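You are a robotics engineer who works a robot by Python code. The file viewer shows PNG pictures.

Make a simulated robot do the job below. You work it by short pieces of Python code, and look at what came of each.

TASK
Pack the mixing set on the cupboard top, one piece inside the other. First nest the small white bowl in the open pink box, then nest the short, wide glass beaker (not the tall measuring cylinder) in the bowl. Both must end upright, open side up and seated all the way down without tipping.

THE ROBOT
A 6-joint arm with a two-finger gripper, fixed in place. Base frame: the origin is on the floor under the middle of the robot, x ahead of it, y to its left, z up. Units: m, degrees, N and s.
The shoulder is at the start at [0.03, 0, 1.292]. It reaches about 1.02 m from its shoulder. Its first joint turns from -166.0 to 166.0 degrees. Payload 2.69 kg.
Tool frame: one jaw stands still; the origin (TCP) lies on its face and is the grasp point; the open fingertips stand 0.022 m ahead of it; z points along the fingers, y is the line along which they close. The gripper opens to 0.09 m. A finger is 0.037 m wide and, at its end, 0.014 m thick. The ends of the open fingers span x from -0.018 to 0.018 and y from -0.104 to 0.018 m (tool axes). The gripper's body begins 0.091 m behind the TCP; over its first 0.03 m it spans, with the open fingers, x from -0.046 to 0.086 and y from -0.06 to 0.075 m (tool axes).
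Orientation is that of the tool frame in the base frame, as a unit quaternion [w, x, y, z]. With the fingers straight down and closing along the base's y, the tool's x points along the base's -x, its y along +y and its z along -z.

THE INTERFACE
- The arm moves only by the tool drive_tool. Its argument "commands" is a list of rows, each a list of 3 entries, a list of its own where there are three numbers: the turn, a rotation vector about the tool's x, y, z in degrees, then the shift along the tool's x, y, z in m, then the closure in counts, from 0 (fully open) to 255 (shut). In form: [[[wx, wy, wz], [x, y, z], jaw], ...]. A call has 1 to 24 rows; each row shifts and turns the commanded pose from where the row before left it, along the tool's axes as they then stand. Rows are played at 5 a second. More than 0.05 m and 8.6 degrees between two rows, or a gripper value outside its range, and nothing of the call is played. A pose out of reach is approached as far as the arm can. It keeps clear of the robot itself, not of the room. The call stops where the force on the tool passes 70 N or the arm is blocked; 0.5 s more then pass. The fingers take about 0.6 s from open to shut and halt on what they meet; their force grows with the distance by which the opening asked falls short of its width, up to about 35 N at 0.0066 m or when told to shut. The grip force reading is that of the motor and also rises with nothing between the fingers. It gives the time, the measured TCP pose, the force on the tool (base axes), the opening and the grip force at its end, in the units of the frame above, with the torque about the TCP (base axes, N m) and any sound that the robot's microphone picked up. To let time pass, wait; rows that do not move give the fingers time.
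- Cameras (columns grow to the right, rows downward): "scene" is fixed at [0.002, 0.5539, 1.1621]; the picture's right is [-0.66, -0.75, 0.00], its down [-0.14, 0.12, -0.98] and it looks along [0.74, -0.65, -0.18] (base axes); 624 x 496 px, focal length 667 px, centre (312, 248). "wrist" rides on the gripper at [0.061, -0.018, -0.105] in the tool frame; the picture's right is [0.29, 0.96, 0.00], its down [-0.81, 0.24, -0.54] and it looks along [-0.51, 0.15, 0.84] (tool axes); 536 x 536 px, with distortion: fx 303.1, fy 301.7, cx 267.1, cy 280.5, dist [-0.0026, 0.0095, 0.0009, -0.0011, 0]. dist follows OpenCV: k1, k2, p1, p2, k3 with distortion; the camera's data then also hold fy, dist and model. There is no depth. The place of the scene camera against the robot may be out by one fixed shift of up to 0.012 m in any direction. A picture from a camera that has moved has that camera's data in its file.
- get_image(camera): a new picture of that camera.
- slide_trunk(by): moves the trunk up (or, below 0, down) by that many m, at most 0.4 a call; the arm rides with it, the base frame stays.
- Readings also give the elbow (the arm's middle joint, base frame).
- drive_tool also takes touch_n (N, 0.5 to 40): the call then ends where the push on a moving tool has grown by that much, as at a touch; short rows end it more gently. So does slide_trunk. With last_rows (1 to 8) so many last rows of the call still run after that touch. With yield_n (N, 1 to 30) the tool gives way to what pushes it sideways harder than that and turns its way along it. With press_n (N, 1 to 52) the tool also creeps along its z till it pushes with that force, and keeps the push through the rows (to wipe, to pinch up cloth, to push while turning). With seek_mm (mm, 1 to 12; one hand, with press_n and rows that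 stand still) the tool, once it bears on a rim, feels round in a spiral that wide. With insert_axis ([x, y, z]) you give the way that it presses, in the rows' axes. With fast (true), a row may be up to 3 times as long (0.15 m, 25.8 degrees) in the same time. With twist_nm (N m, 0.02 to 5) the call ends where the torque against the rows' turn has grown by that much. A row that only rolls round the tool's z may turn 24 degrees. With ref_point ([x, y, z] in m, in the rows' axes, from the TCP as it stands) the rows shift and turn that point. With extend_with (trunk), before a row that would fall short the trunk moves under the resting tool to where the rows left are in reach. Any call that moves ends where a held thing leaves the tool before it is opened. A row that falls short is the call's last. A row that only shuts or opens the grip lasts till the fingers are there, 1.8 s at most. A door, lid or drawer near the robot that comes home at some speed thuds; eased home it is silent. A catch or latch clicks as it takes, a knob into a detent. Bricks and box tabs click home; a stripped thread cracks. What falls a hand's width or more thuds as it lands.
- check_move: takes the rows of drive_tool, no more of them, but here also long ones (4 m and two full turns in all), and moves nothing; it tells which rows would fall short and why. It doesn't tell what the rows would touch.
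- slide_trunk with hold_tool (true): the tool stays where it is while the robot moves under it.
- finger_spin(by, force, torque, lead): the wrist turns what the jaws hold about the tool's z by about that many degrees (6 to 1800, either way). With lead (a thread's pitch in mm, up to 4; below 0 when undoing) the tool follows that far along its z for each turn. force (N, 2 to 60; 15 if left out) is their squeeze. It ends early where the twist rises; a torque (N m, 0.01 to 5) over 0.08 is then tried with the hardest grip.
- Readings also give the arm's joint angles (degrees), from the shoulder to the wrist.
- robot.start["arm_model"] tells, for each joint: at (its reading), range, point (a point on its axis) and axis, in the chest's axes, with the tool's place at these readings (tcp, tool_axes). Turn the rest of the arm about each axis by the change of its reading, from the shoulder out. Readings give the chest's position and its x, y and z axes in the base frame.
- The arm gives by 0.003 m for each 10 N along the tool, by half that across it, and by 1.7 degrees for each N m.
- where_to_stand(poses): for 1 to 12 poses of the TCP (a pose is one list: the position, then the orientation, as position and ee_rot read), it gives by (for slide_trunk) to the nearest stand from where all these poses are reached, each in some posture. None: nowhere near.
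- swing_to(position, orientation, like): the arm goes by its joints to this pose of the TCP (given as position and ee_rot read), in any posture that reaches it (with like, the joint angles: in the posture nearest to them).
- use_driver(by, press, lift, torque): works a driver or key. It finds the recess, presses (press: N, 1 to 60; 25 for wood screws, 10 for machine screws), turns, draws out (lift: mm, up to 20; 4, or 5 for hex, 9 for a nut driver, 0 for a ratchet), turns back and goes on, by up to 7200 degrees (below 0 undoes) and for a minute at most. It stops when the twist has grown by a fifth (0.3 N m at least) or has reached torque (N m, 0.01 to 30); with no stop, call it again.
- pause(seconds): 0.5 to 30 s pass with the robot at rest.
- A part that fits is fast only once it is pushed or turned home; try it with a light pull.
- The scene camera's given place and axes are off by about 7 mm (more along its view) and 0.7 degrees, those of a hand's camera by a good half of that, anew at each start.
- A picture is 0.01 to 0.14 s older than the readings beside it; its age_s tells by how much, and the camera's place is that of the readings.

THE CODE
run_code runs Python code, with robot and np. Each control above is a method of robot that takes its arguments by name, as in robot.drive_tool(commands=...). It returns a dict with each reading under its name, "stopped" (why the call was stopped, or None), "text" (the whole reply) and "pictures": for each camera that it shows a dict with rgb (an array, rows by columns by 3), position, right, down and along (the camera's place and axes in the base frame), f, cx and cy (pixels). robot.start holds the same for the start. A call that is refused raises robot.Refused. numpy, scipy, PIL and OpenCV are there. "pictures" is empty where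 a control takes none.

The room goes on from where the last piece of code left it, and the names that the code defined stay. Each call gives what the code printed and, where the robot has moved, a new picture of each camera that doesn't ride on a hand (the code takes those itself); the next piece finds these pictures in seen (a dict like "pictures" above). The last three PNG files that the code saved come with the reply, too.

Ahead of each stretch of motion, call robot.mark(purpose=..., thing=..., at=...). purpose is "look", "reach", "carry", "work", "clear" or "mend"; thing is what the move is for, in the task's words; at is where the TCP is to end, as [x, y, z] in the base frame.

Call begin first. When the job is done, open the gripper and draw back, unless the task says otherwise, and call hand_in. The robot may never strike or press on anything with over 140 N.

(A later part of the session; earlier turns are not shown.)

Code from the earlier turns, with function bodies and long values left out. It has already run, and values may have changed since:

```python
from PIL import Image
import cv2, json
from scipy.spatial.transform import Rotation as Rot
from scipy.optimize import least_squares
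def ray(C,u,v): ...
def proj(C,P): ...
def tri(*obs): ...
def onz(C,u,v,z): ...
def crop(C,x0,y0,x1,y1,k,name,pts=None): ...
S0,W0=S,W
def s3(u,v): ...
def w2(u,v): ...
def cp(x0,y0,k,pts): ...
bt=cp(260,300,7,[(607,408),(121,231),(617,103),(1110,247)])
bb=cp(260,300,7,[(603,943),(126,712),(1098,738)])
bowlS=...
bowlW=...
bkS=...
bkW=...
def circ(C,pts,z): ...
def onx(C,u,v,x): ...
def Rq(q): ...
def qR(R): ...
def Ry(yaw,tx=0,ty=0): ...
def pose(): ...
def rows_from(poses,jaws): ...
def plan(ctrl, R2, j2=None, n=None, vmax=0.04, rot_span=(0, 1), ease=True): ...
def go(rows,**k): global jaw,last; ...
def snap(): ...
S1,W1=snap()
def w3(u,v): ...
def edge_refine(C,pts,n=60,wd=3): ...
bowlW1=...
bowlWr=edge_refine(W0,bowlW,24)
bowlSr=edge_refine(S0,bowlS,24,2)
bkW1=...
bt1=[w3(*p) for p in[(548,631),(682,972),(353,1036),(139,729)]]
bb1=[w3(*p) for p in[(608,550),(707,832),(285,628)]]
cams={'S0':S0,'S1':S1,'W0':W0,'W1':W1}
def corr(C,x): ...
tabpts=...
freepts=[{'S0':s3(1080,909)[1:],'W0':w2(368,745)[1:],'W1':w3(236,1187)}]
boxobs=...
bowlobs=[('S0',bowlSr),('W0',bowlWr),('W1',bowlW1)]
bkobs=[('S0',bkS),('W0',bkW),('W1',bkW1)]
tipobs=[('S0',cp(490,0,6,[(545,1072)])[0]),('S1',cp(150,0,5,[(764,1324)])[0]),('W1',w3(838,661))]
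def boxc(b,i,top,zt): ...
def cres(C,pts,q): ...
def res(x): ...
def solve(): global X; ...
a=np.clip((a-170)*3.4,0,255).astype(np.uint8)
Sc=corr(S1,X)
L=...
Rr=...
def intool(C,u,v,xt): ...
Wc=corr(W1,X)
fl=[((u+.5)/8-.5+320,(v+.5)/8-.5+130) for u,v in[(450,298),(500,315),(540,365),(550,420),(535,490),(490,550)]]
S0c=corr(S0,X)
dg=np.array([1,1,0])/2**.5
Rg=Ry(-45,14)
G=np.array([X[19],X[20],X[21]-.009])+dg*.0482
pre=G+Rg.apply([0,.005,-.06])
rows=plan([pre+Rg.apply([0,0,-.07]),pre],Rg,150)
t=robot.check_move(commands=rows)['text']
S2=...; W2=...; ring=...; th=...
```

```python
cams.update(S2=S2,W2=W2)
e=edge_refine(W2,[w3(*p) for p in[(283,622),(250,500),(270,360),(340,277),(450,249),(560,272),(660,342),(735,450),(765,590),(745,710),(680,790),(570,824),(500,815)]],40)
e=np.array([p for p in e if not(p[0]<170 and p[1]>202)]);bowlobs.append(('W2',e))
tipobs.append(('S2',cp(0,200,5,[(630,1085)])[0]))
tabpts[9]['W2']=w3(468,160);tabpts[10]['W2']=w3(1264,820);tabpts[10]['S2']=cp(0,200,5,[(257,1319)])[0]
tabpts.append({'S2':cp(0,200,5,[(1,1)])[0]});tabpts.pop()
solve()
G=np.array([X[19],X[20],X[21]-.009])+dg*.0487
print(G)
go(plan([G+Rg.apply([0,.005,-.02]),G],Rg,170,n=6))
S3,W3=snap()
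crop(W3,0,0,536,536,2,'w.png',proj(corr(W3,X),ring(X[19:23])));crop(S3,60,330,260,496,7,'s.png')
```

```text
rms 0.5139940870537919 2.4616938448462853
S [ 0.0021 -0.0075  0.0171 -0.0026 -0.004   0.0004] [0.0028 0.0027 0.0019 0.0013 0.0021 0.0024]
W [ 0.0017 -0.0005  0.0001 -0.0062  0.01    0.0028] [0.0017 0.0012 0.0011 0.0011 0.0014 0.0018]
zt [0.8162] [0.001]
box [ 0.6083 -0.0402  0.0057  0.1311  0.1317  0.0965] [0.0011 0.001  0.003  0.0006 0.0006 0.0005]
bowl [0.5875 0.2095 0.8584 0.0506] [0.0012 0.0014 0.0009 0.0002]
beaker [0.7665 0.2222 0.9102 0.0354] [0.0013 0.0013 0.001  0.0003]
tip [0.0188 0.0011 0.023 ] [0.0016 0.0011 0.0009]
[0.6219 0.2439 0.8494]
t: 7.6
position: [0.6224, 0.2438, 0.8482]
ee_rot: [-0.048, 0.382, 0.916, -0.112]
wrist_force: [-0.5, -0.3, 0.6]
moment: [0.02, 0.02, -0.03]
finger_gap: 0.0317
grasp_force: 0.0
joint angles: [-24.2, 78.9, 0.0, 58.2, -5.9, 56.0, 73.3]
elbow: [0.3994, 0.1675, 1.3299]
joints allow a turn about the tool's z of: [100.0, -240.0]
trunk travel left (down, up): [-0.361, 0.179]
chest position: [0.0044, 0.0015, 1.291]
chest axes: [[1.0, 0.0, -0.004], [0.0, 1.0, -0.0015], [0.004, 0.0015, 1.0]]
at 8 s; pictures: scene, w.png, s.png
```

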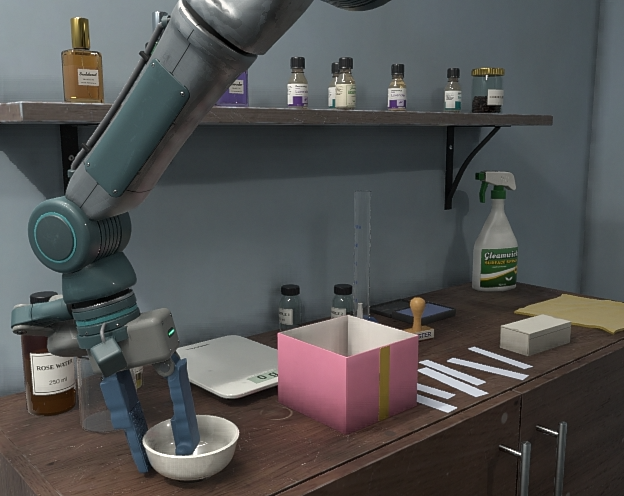

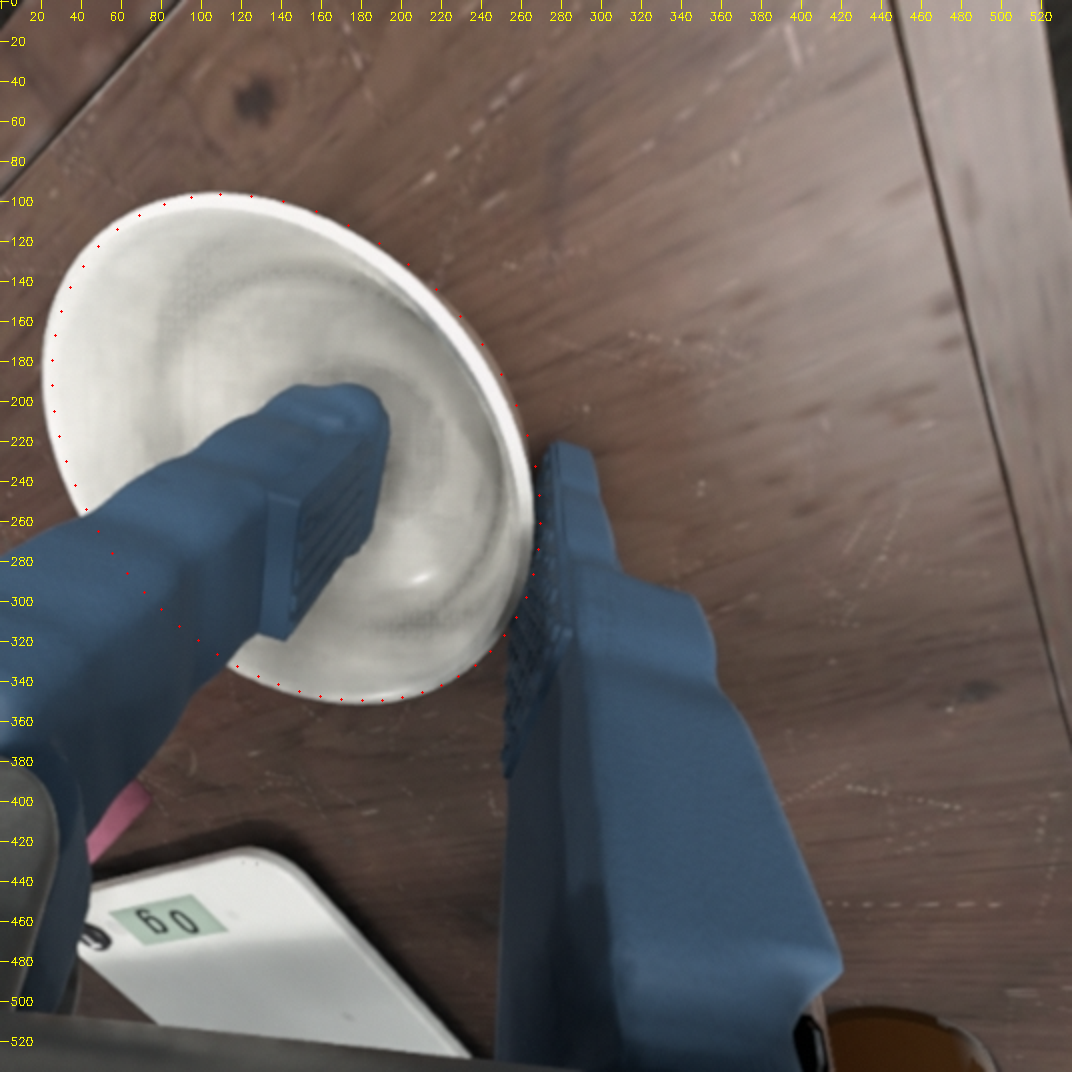

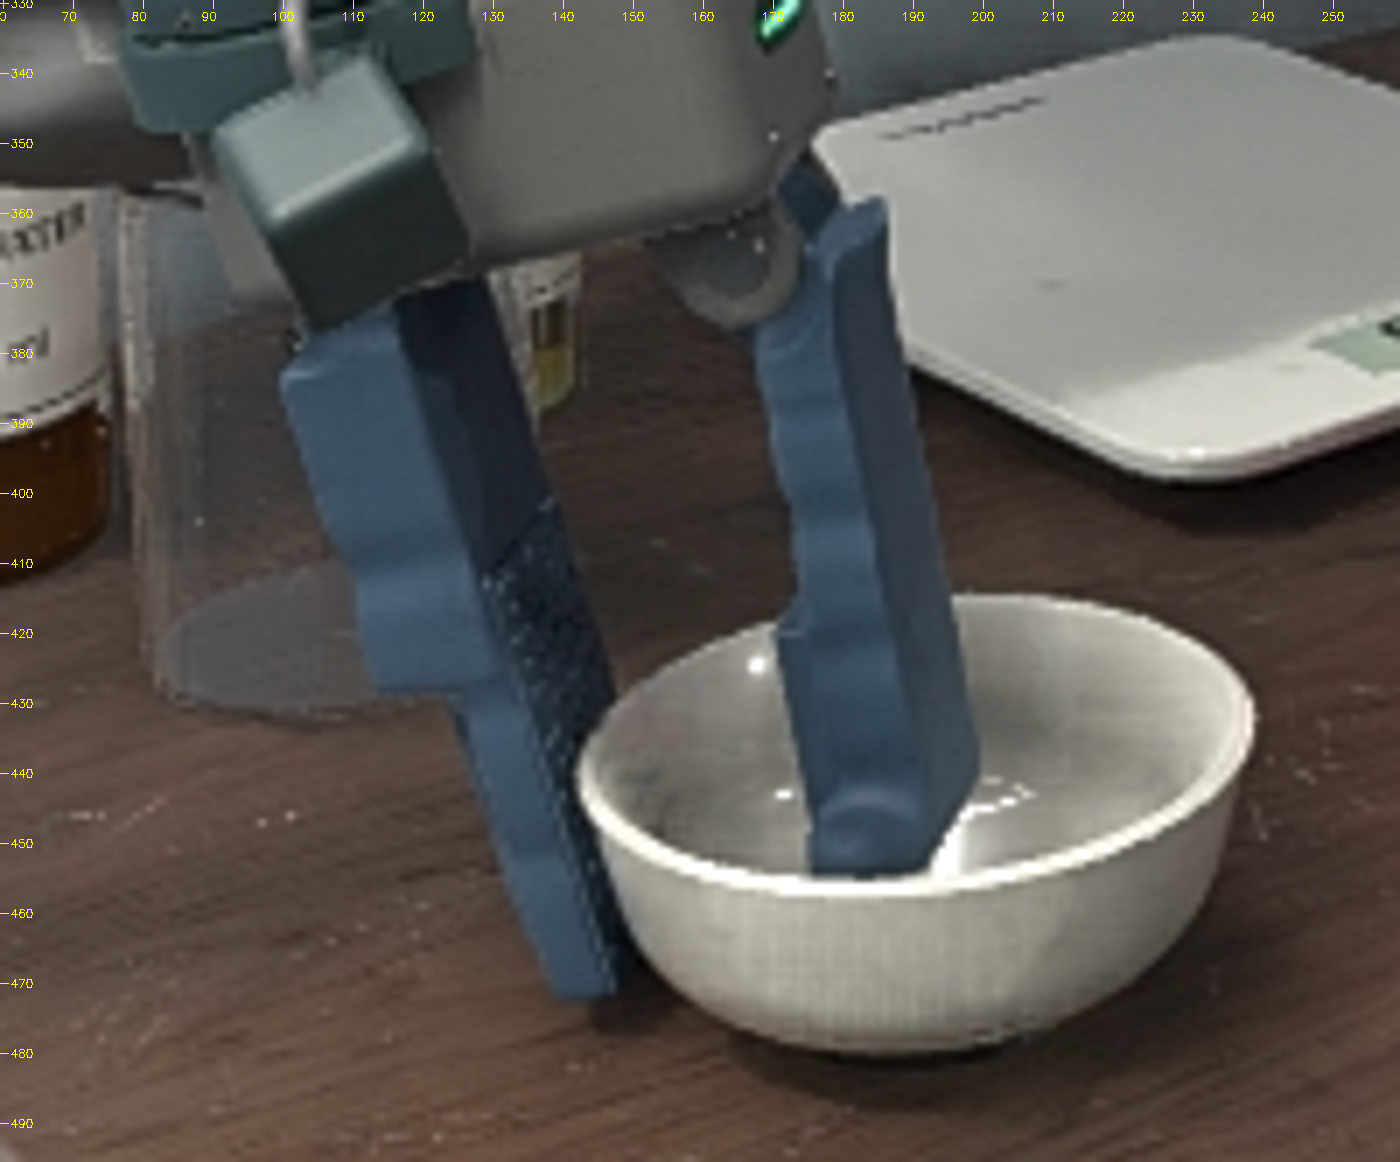

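```python
Z=[0,0,0]
go([[Z,Z,205],[Z,Z,255]])
S4,W4=snap()
crop(W4,0,0,536,536,2,'w.png',proj(corr(W4,X),ring(X[19:23])));crop(S4,60,330,260,496,7,'s.png')
```

```text
t: 8.9
position: [0.622, 0.2433, 0.8507]
ee_rot: [-0.047, 0.382, 0.916, -0.116]
wrist_force: [-1.0, -0.3, 4.5]
mean force: [-0.22, -0.39, 1.17]
moment: [-0.15, 0.22, 0.05]
finger_gap: 0.0069
grasp_force: 34.6
joint angles: [-24.3, 78.9, 0.0, 58.0, -6.1, 56.5, 73.6]
elbow: [0.399, 0.1647, 1.3317]
joints allow a turn about the tool's z of: [100.0, -240.0]
trunk travel left (down, up): [-0.361, 0.179]
chest position: [0.004, 0.0014, 1.2911]
chest axes: [[1.0, 0.0, -0.0038], [0.0, 1.0, -0.0015], [0.0038, 0.0015, 1.0]]
at 9 s; pictures: scene, w.png, s.png
```

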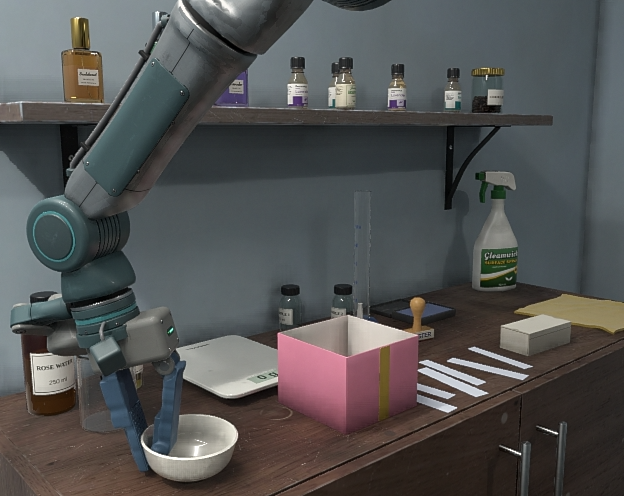

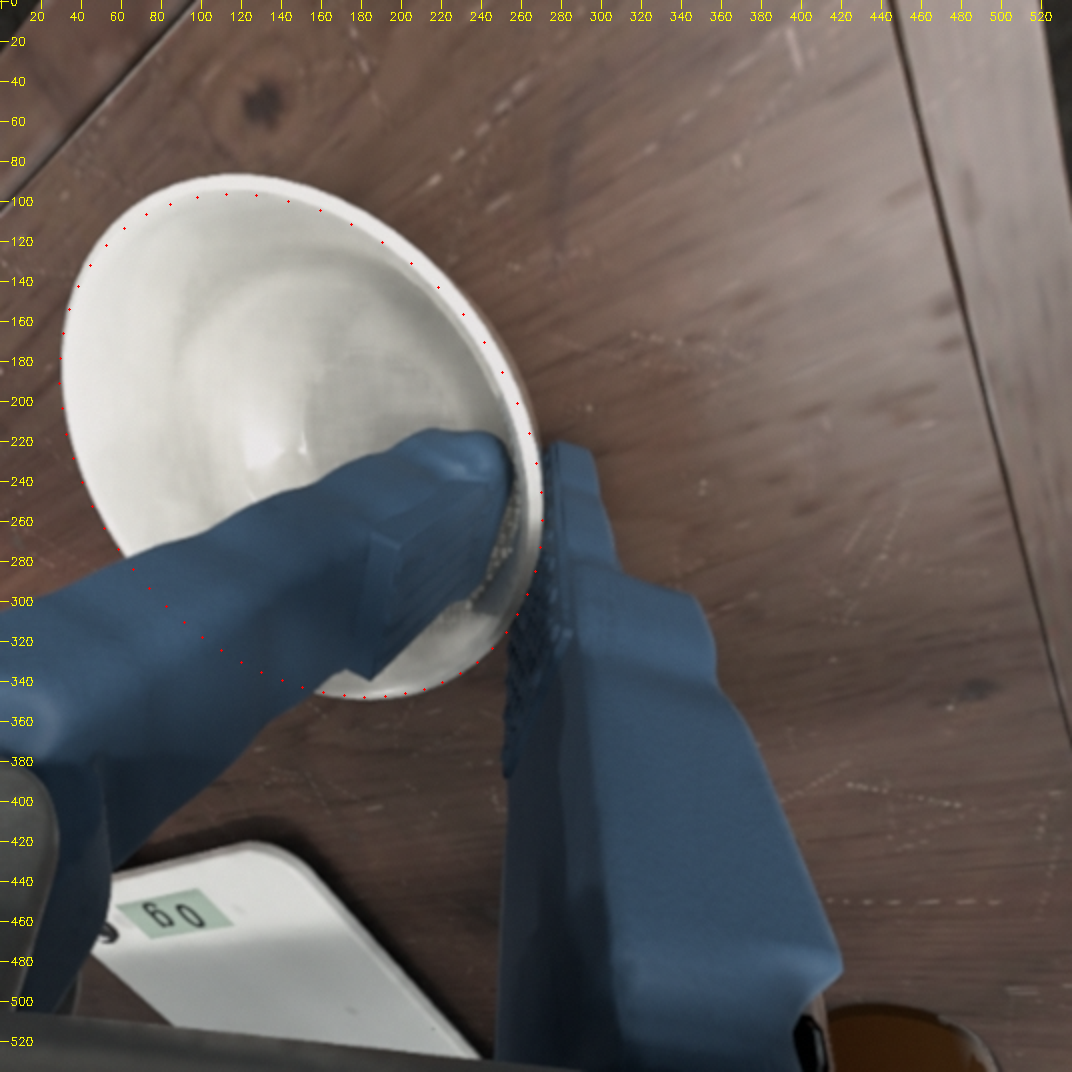

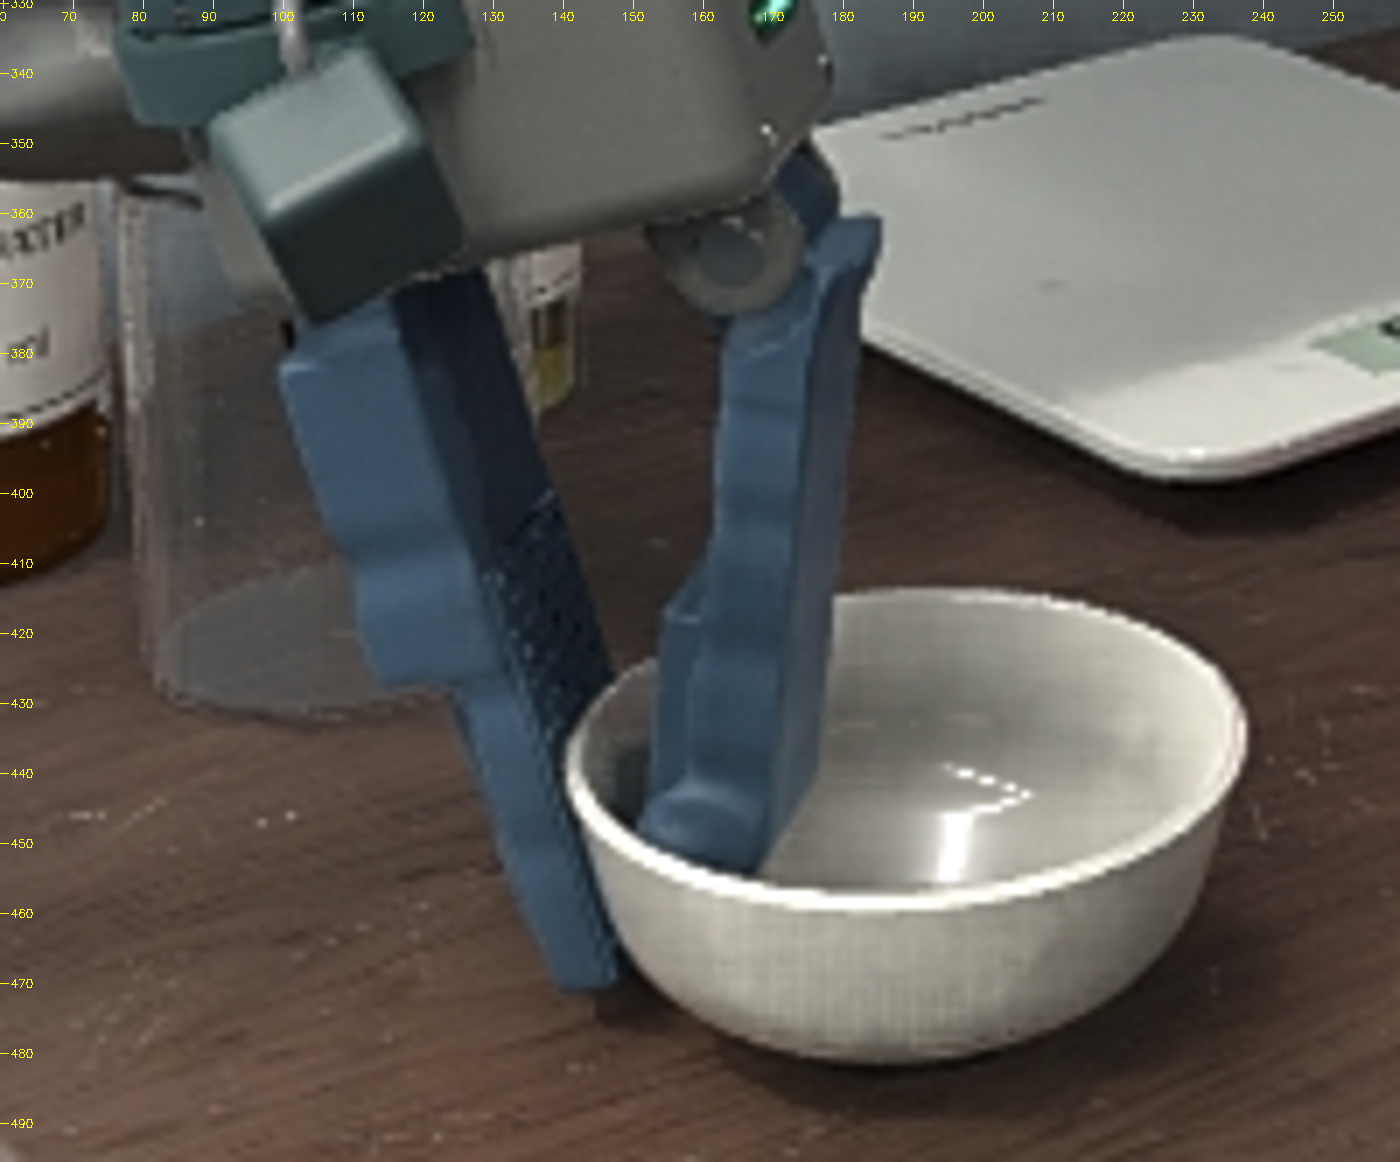

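```python
Rp=Ry(-45,12)
Pb=np.array([X[13]-.009,X[14]-.009,.853])+dg*.0475
robot.mark(purpose='carry',thing='small white bowl',at=Pb.tolist())
p,_=pose()
rows=plan([p+[0,0,.16],[p[0],.16,1.02],[Pb[0],Pb[1]+.01,1.03],[Pb[0],Pb[1],.975]],Rp,255,vmax=.036,rot_span=(.2,1))
t=robot.check_move(commands=rows)['text'];print(len(rows),t,Pb)
go(rows);S5,W5=snap()
def boxpts():
    c=[boxc(X[13:19],i,1,X[12]) for i in range(4)]
    return np.concatenate([np.linspace(c[i],c[(i+1)%4],15) for i in range(4)])
crop(W5,0,0,400,450,3,'w.png',proj(corr(W5,X),boxpts()));crop(S5,250,180,450,400,6,'s.png',proj(corr(S5,X),boxpts()))
```

```text
16 every row is in reach [ 0.6328 -0.0156  0.853 ]
t: 13.0
position: [0.6335, -0.0165, 0.9719]
ee_rot: [-0.038, 0.381, 0.919, -0.094]
wrist_force: [0.9, -0.7, -1.7]
moment: [0.02, -0.07, -0.04]
finger_gap: 0.0064
grasp_force: 34.6
joint angles: [-1.6, 57.8, 0.0, 83.1, -10.8, 47.6, 54.5]
elbow: [0.3905, 0.0103, 1.4753]
joints allow a turn about the tool's z of: [110.0, -220.0]
trunk travel left (down, up): [-0.361, 0.179]
chest position: [0.0052, -0.0001, 1.2924]
chest axes: [[1.0, 0.0, -0.0041], [0.0, 1.0, -0.0001], [0.0041, 0.0001, 1.0]]
at 13 s; pictures: scene, w.png, s.png
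```

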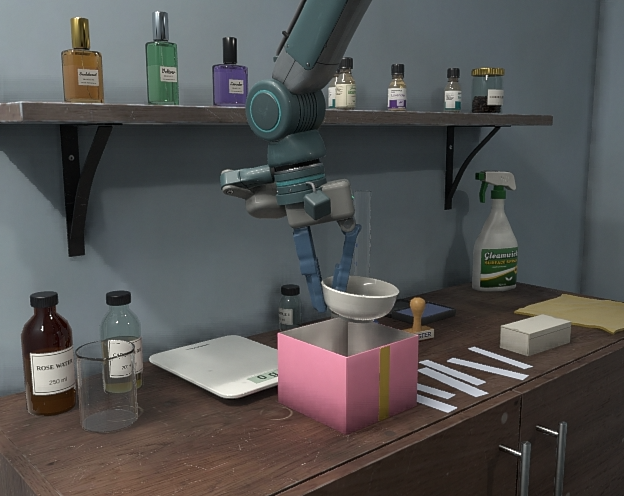

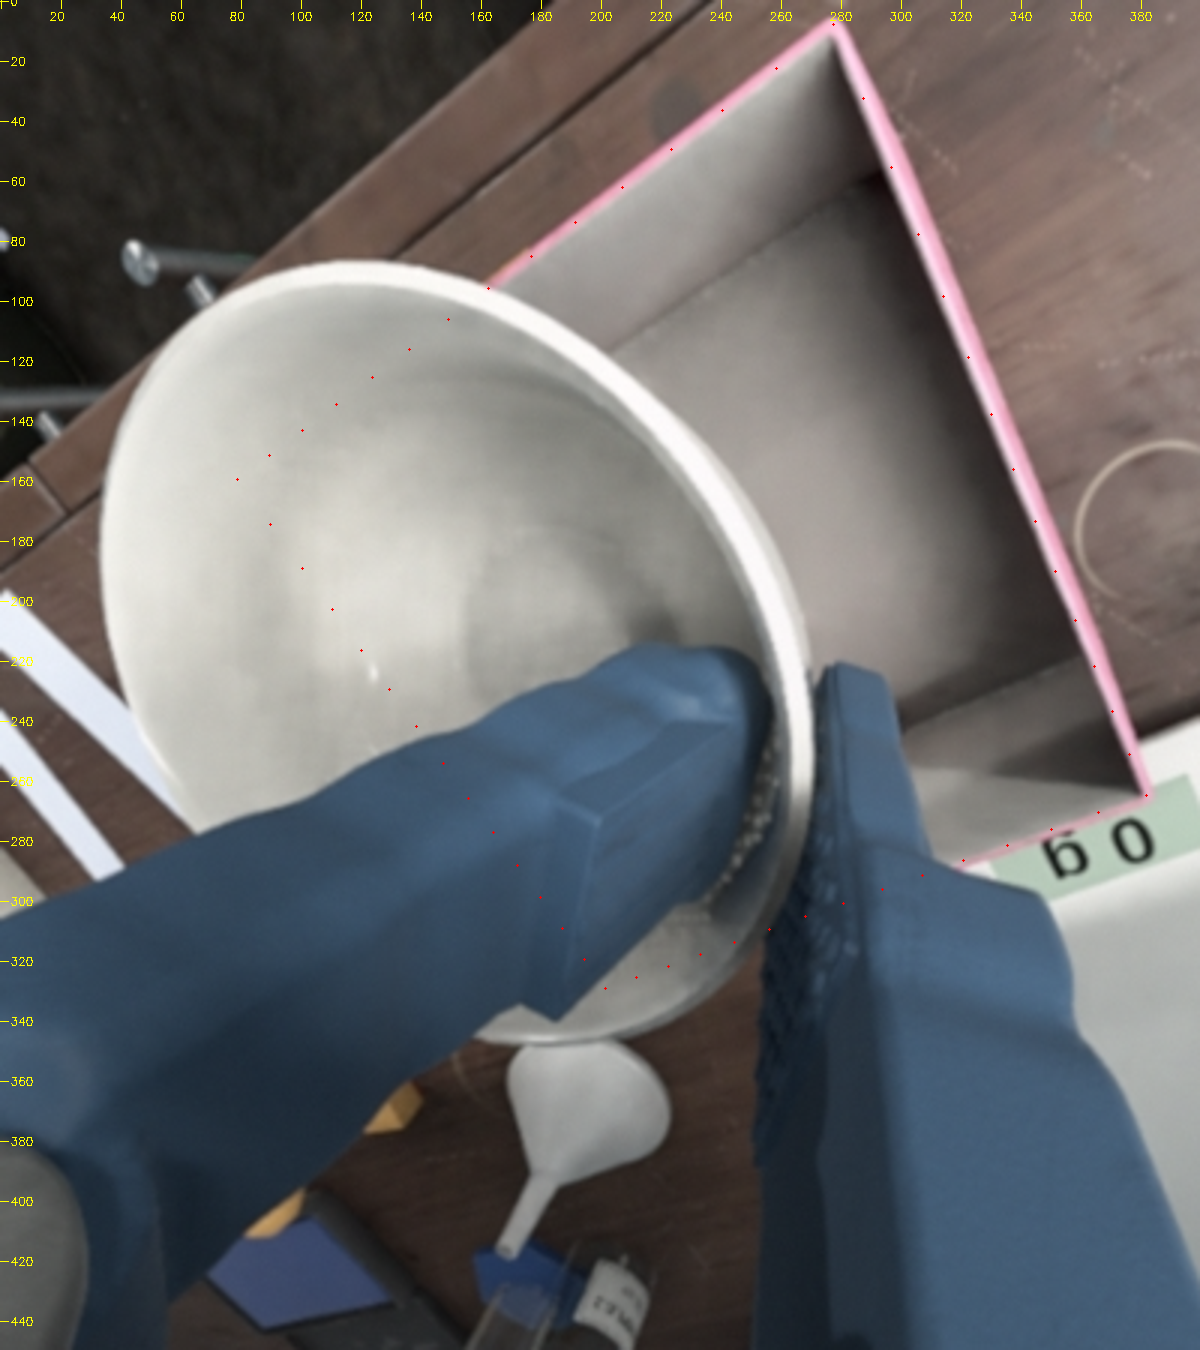

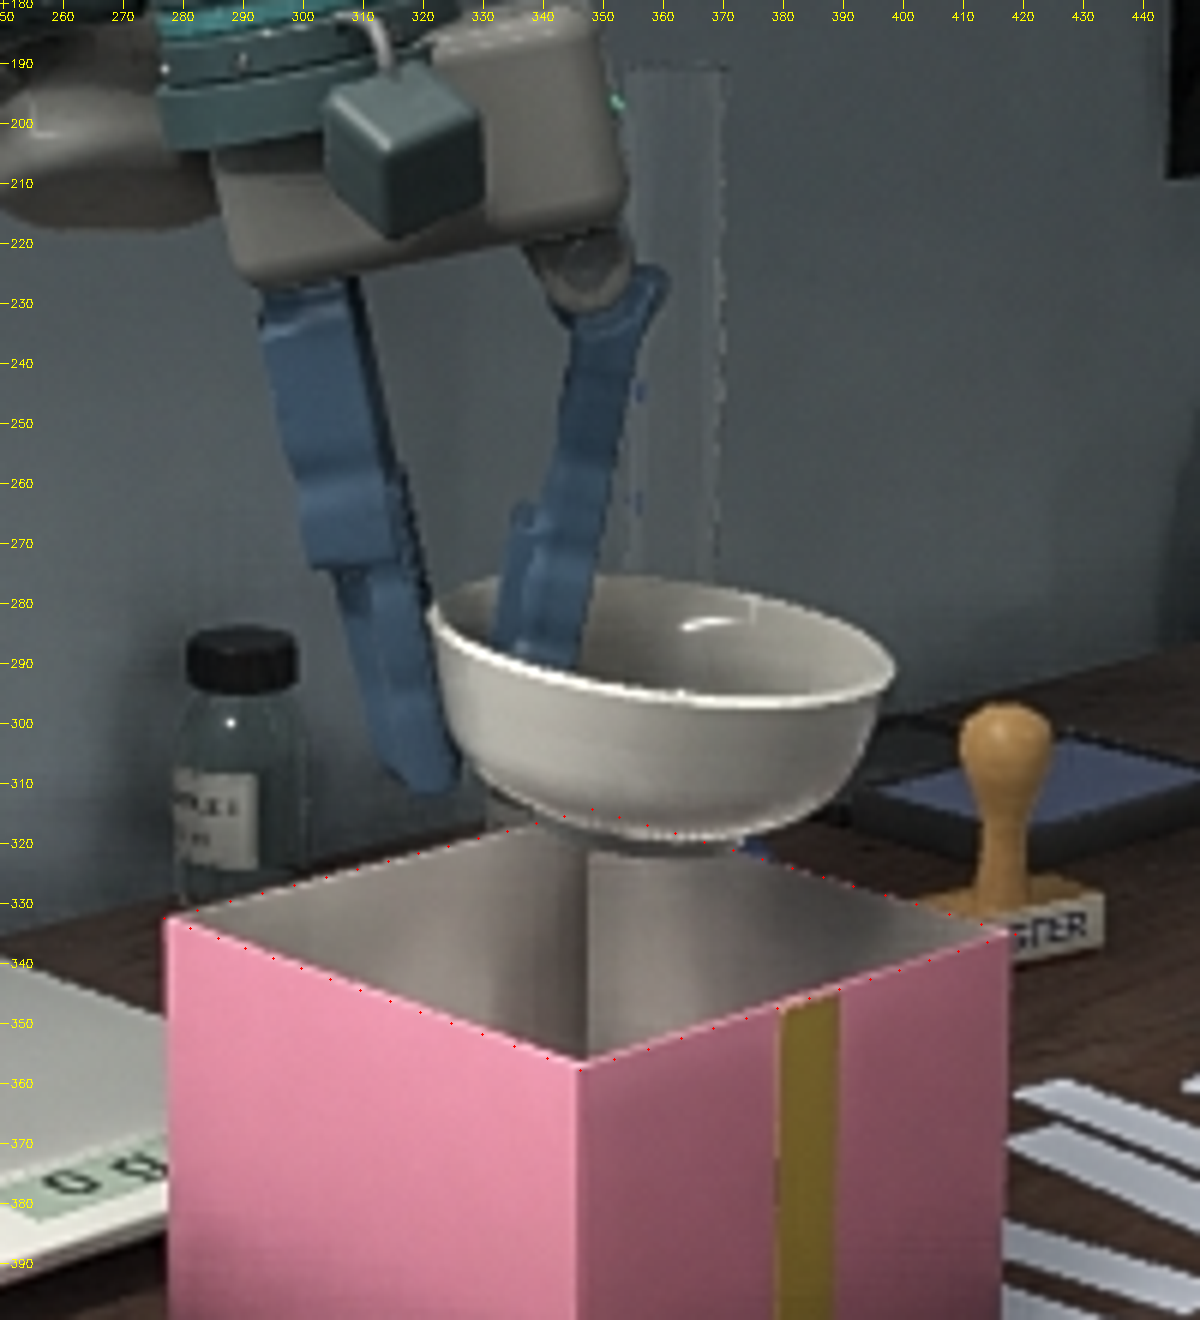

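```python
W5c,S5c=corr(W5,X),corr(S5,X)
eW=[w3(*p) for p in[(195,830),(140,740),(108,640),(100,540),(115,430),(160,345),(230,292),(350,260),(450,274),(550,316),(640,382),(715,460),(770,555),(803,660),(814,760),(800,860),(760,945),(690,1012),(600,1043),(520,1042)]]
eS=cp(250,180,6,[(427,610),(450,588),(490,578),(620,576),(700,581),(780,596),(850,622),(896,668),(860,697),(780,708),(700,705),(620,694),(540,675),(470,647)])
def fit3(obs,c0,r=.0506,free_r=False):
    def f(q):
        n=np.array([q[3],q[4],1]);n/=np.linalg.norm(n);a=np.cross([0,1,0],n);a/=np.linalg.norm(a);b=np.cross(n,a)
        t=np.linspace(0,2*np.pi,1500);P=q[:3]+r*(np.cos(t)[:,None]*a+np.sin(t)[:,None]*b);o=[]
        for C,pts in obs:
            U=proj(C,P).astype(np.float32)
            o+=[cv2.pointPolygonTest(U,(float(p[0]),float(p[1])),True) for p in pts]
        return o
    s=least_squares(lambda q:f(q-1),np.r_[c0,0,0]+1,diff_step=1e-4,loss='soft_l1');q=s.x-1;n=np.array([q[3],q[4],1]);return q[:3],n/np.linalg.norm(n),np.std(s.fun)
c,n,e=fit3([(W5c,eW),(S5c,eS)],[.6,-.05,.975]);print(c,n,e,np.degrees(np.arccos(n[2])))
print(fit3([(W5c,eW)],[.6,-.05,.975]))
p,R=pose();ct,nt=R.inv().apply(c-p),R.inv().apply(n);print('in tool',ct,nt)
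zr=X[12]+X[18]
print('inner',[onz(W5c,*w3(*q),zr) for q in[(835,36),(1141,792),(503,290)]],'outer',[onz(W5c,*w3(*q),zr) for q in[(838,13),(1152,800),(485,284)]])
print([boxc(X[13:19],i,1,X[12]) for i in range(4)])
for z in(.817,.82,.823):print('floor',[onz(W5c,*w3(*q),z) for q in[(878,172),(620,345),(905,733),(1080,656)]])
def ring3(c,n,r):
    a=np.cross([0,1,0],n);a/=np.linalg.norm(a);b=np.cross(n,a);return c+r*(np.cos(th)[:,None]*a+np.sin(th)[:,None]*b)
for lean in(10,12,14,16,18):
  for ty in(0,):
    Rt=Ry(-45,lean,ty);cc,nn=Rt.apply(ct),Rt.apply(nt);rim=ring3(cc,nn,.0506);foot=ring3(cc-nn*.042,nn,.022)
    ztcp=.8185-foot[:,2].min()
    F=[]
    for xx in(-.021,.021):
        a=Rt.apply([xx,.020,0]);d=Rt.apply([0,0,-1]);F.append(a+d*(zr-ztcp-a[2])/d[2])
    F=np.array(F);print(lean,ty,'tilt',np.degrees(np.arccos(nn[2])).round(1),nn,'z',round(ztcp,4),'lo',rim.min(0)[:2],'hi',F.max(0)[:2],'span',F.max(0)[:2]-rim.min(0)[:2])
```

```text
[ 0.5961 -0.0492  0.9791] [-0.0862 -0.0529  0.9949] 0.5936563689099131 5.80418448513221
(array([ 0.5963, -0.049 ,  0.9794]), array([-0.0826, -0.058 ,  0.9949]), np.float64(0.5873276119445056))
in tool [ 0.0033 -0.0499  0.0029] [ 0.0218 -0.297  -0.9546]
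inner [array([0.5436, 0.0249, 0.9127]), array([0.6725, 0.0253, 0.9127]), array([ 0.5441, -0.0384,  0.9127])] outer [array([0.5417, 0.0264, 0.9127]), array([0.6749, 0.0266, 0.9127]), array([ 0.5419, -0.0407,  0.9127])]
[array([0.5423, 0.0253, 0.9127]), array([0.6734, 0.026 , 0.9127]), array([ 0.6742, -0.1057,  0.9127]), array([ 0.5431, -0.1064,  0.9127])]
floor [array([0.5438, 0.0199, 0.817 ]), array([ 0.5436, -0.0562,  0.817 ]), array([ 0.6741, -0.034 ,  0.817 ]), array([0.673 , 0.0213, 0.817 ])]
floor [array([0.5443, 0.02  , 0.82  ]), array([ 0.5442, -0.0552,  0.82  ]), array([ 0.6732, -0.0332,  0.82  ]), array([0.672 , 0.0214, 0.82  ])]
floor [array([0.5449, 0.0201, 0.823 ]), array([ 0.5447, -0.0542,  0.823 ]), array([ 0.6722, -0.0325,  0.823 ]), array([0.6711, 0.0215, 0.823 ])]
10 0 tilt 7.4 [-0.105  -0.0742  0.9917] z 0.8572 lo [-0.0877 -0.0833] hi [0.0361 0.0361] span [0.1239 0.1194]
12 0 tilt 5.4 [-0.0805 -0.0497  0.9955] z 0.8549 lo [-0.0877 -0.0832] hi [0.038 0.038] span [0.1257 0.1212]
14 0 tilt 3.5 [-0.0559 -0.0251  0.9981] z 0.8525 lo [-0.0876 -0.083 ] hi [0.04 0.04] span [0.1276 0.123 ]
16 0 tilt 1.8 [-0.0312 -0.0005  0.9995] z 0.8502 lo [-0.0874 -0.0828] hi [0.0422 0.0422] span [0.1296 0.125 ]
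18 0 tilt 1.4 [-0.0065  0.0242  0.9997] z 0.8484 lo [-0.0871 -0.0825] hi [0.0445 0.0445] span [0.1316 0.127 ]
at 13 s; pictures: none, as the robot has not moved
```

```python
Rp=Ry(-42,12);Pb=np.array([.6325,-.016,.854])
robot.mark(purpose='carry',thing='small white bowl',at=Pb.tolist())
go(plan([[.6365,-.011,.93],[.6345,-.014,.875]],Rp,255,n=8))
S6,W6=snap()
crop(W6,0,0,536,536,2,'w.png',proj(corr(W6,X),boxpts()));crop(S6,250,250,450,450,6,'s.png',proj(corr(S6,X),boxpts()))
```

```text
t: 14.9
position: [0.6337, -0.0129, 0.8758]
ee_rot: [-0.037, 0.356, 0.929, -0.095]
wrist_force: [0.4, 0.2, -1.2]
moment: [0.03, -0.06, 0.01]
finger_gap: 0.0064
grasp_force: 34.5
joint angles: [-2.1, 68.8, 0.0, 77.7, -12.5, 42.2, 54.0]
elbow: [0.4231, 0.0158, 1.401]
joints allow a turn about the tool's z of: [120.0, -220.0]
trunk travel left (down, up): [-0.361, 0.179]
chest position: [0.0055, -0.0001, 1.2924]
chest axes: [[1.0, 0.0, -0.0042], [0.0, 1.0, -0.0001], [0.0042, 0.0001, 1.0]]
at 15 s; pictures: scene, w.png, s.png
```

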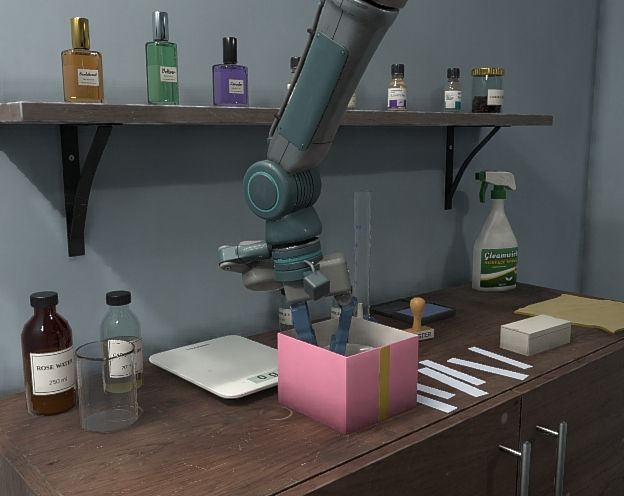

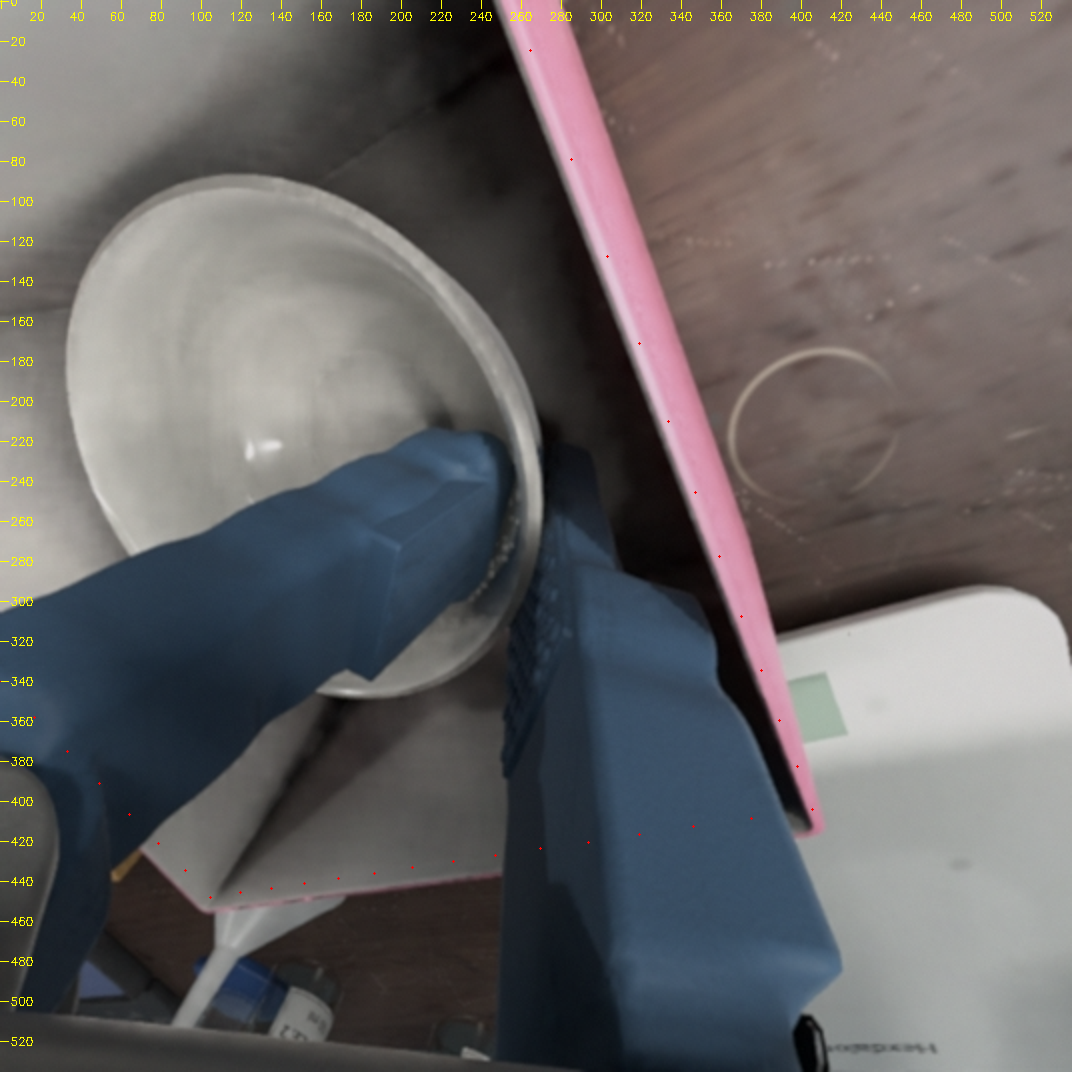

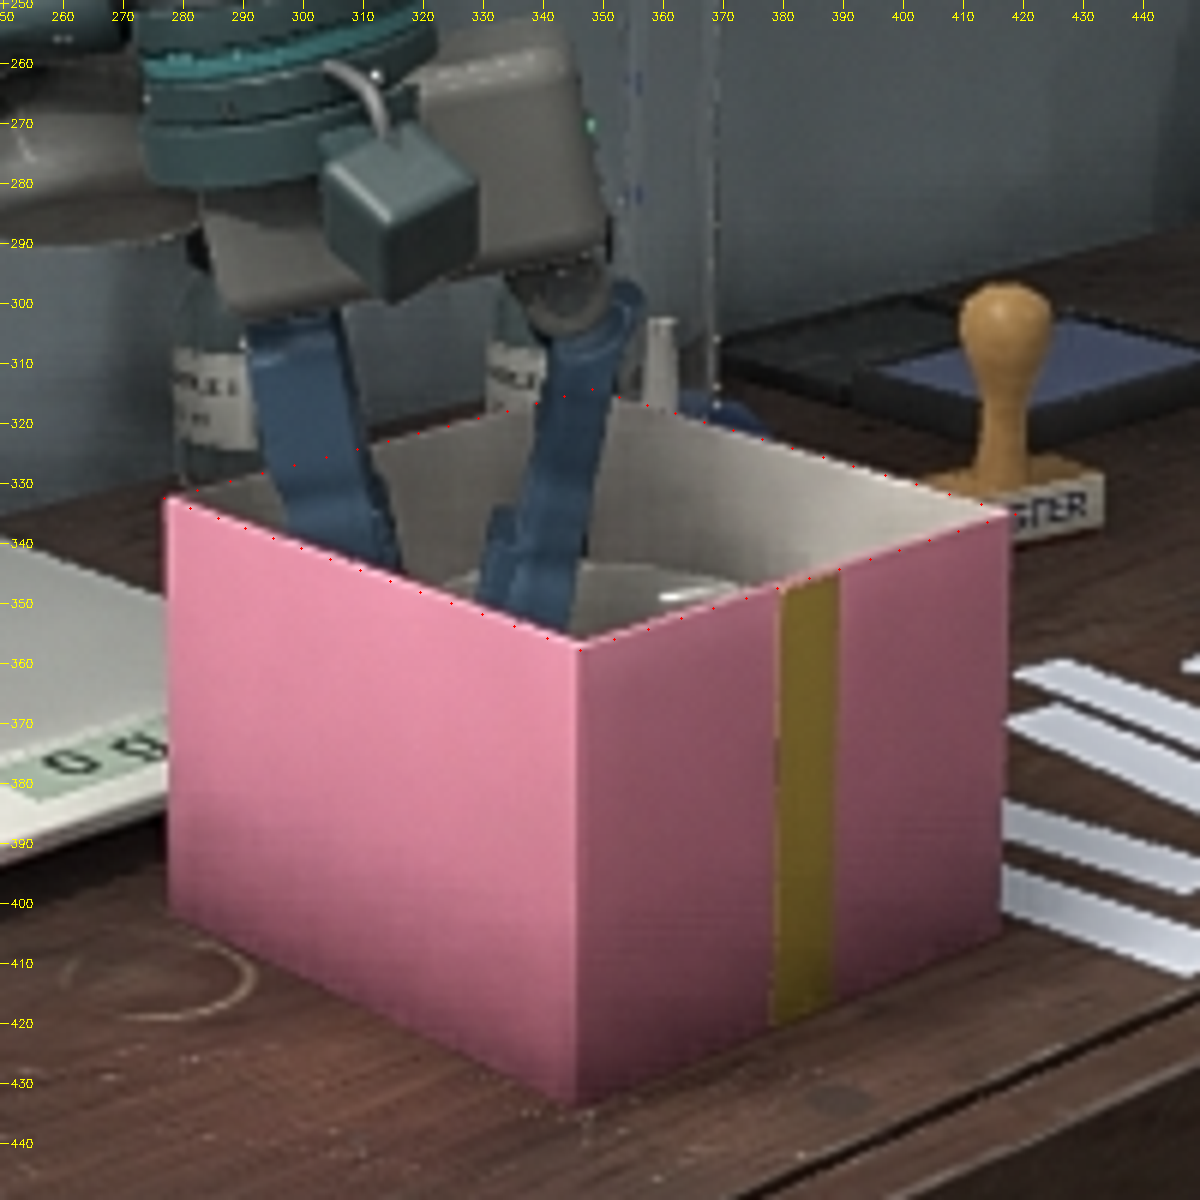

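```python
go(plan([[.6322,-.0165,.848]],Rp,255,n=9,ease=False),touch_n=3)
S7,W7=snap()
crop(W7,0,0,536,536,2,'w.png',proj(corr(W7,X),boxpts()));crop(S7,250,250,450,450,6,'s.png',proj(corr(S7,X),boxpts()))
```

```text
t: 16.9
position: [0.6324, -0.0159, 0.8575]
ee_rot: [-0.038, 0.355, 0.929, -0.099]
wrist_force: [-0.4, -0.8, -0.2]
moment: [0.0, 0.01, 0.03]
finger_gap: 0.0064
grasp_force: 34.9
joint angles: [-2.0, 70.9, 0.0, 76.3, -13.2, 41.9, 54.4]
elbow: [0.4276, 0.0151, 1.3869]
joints allow a turn about the tool's z of: [110.0, -220.0]
trunk travel left (down, up): [-0.361, 0.179]
chest position: [0.0053, -0.0001, 1.2924]
chest axes: [[1.0, 0.0, -0.0041], [0.0, 1.0, -0.0001], [0.0041, 0.0001, 1.0]]
stopped in row 8: the force on the tool changed by as much as was asked; the commanded pose now lies on the row's line, as far along as the tool got
at 17 s; pictures: scene, w.png, s.png
```

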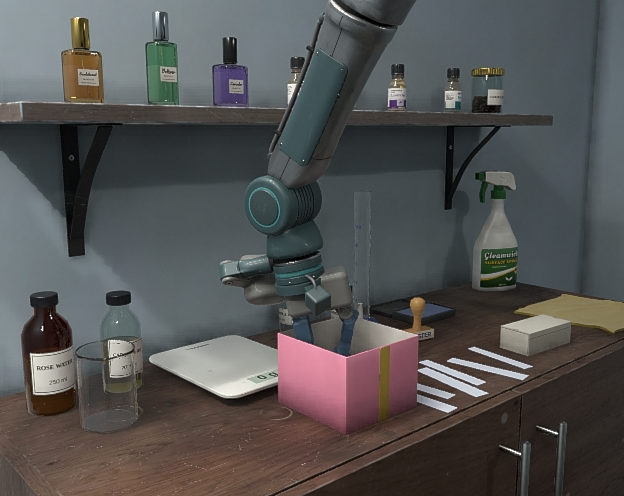

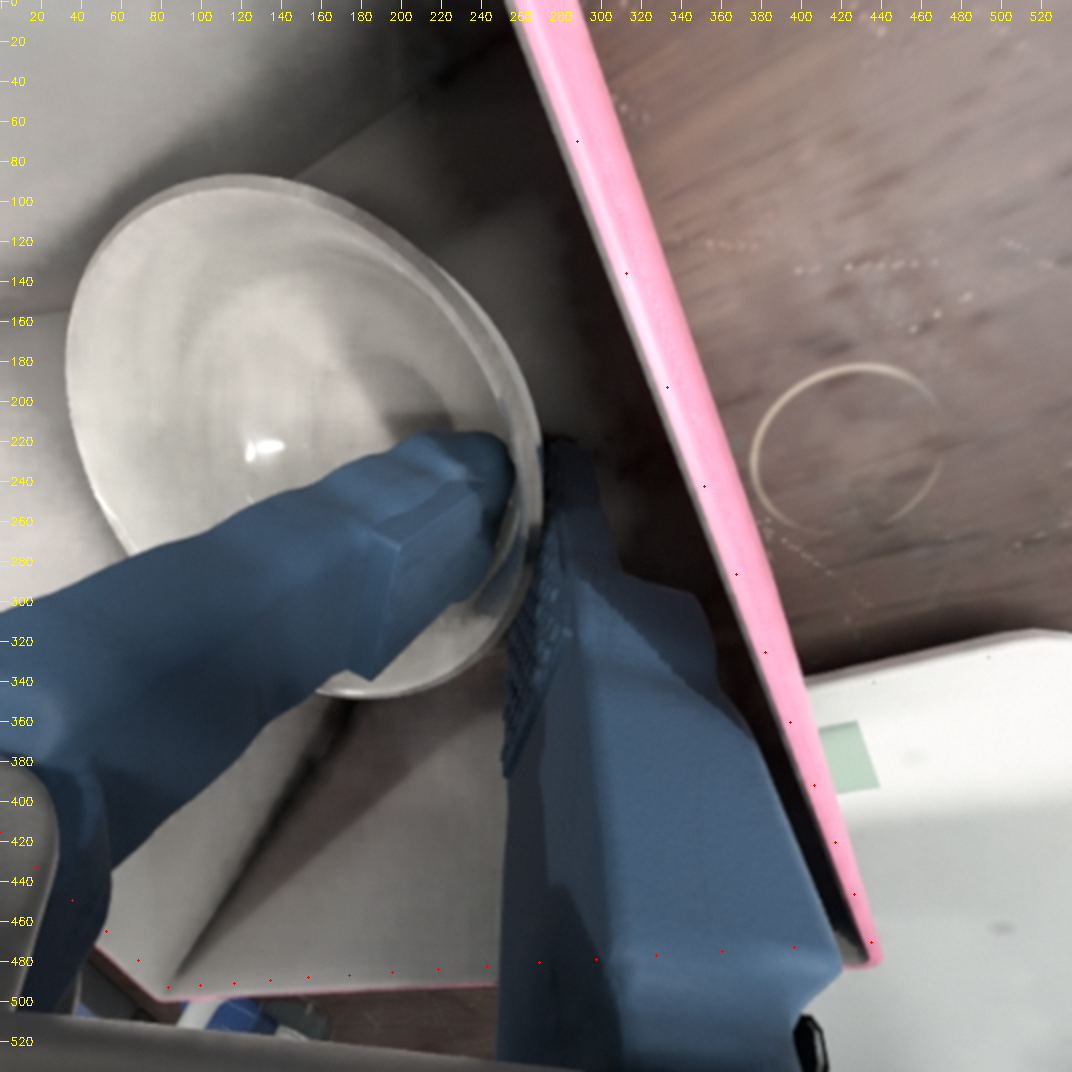

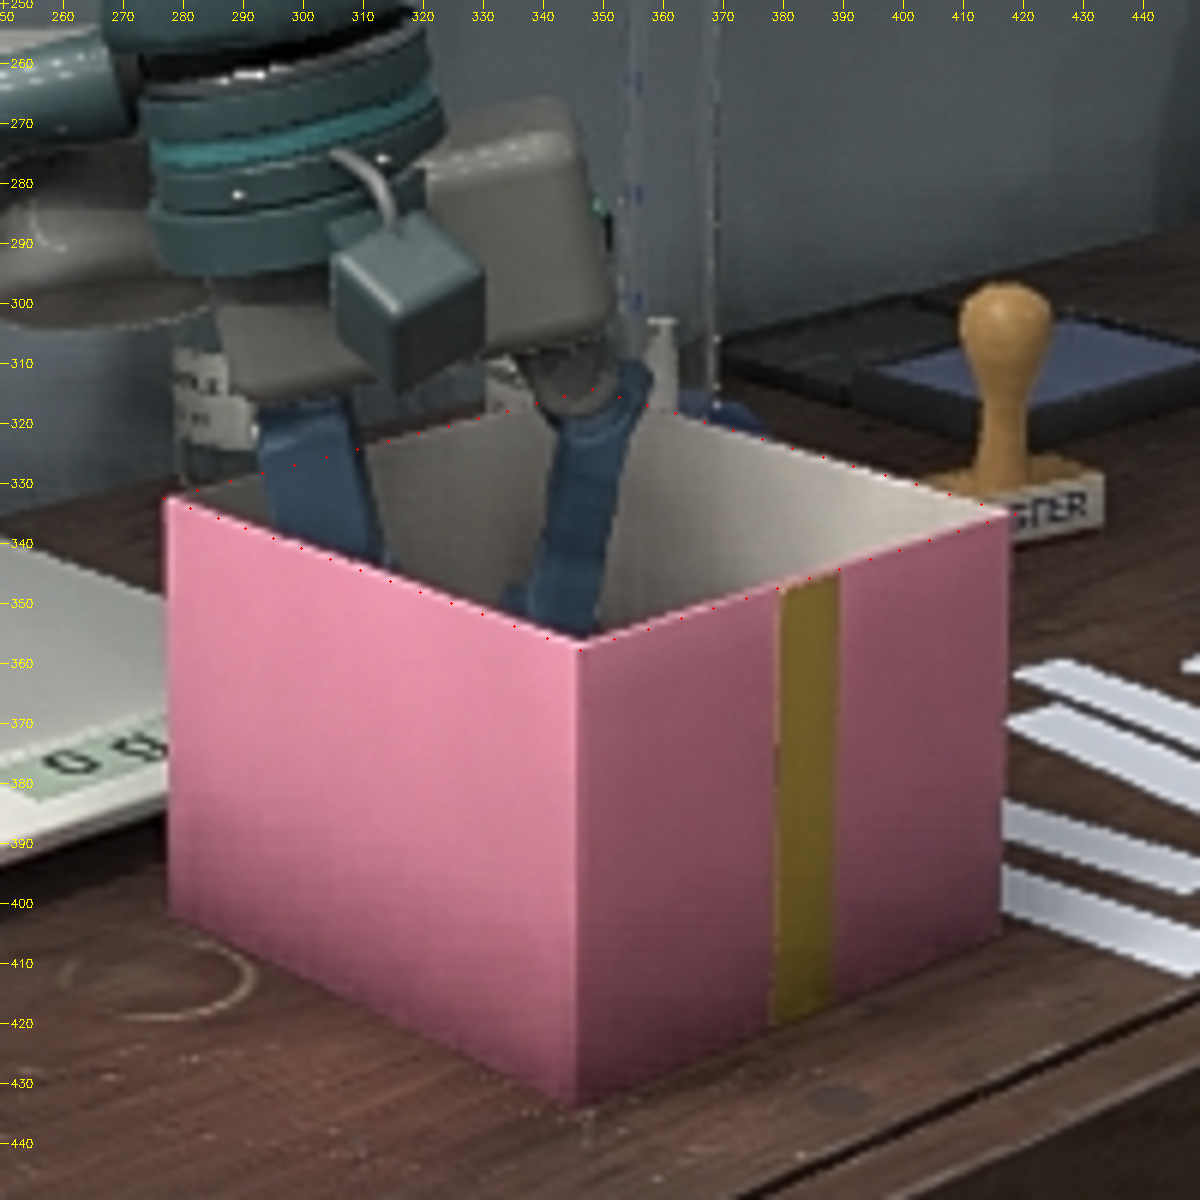

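```python
p,R=pose();o=Ry(-42).apply([0,1,0])
ps=[(p,R),(p+o*.003+[0,0,.001],Ry(-42,9)),(p+o*.007+[0,0,.005],Ry(-42,5)),(p+o*.010+[0,0,.018],Ry(-42,2)),(p+o*.011+[0,0,.042],Ry(-42,0)),(p+o*.011+[0,0,.072],Ry(-42,0)),(p+o*.011+[0,.002,.098],Ry(-40,0)),(p+o*.011+[0,.006,.112],Ry(-37,0))]
robot.mark(purpose='clear',thing='small white bowl',at=ps[-1][0].tolist())
go(rows_from(ps,[195]+[185]*7))
S8,W8=snap()
crop(W8,60,0,420,360,4,'w.png',proj(corr(W8,X),np.r_[boxpts(),ring([.599,-.049,.861,.0506])]))
```

```text
t: 19.2
position: [0.6405, -0.0011, 0.9694]
ee_rot: [0.003, 0.319, 0.948, 0.001]
wrist_force: [-0.8, -0.3, 0.4]
moment: [0.0, 0.01, -0.04]
finger_gap: 0.0247
grasp_force: 0.1
joint angles: [0.1, 55.1, 0.0, 89.4, 0.2, 35.0, 36.8]
elbow: [0.3819, 0.0002, 1.4905]
joints allow a turn about the tool's z of: [130.0, -210.0]
trunk travel left (down, up): [-0.361, 0.179]
chest position: [0.0049, -0.0001, 1.2924]
chest axes: [[1.0, 0.0, -0.0038], [0.0, 1.0, -0.0001], [0.0038, 0.0001, 1.0]]
at 19 s; pictures: scene, w.png
```

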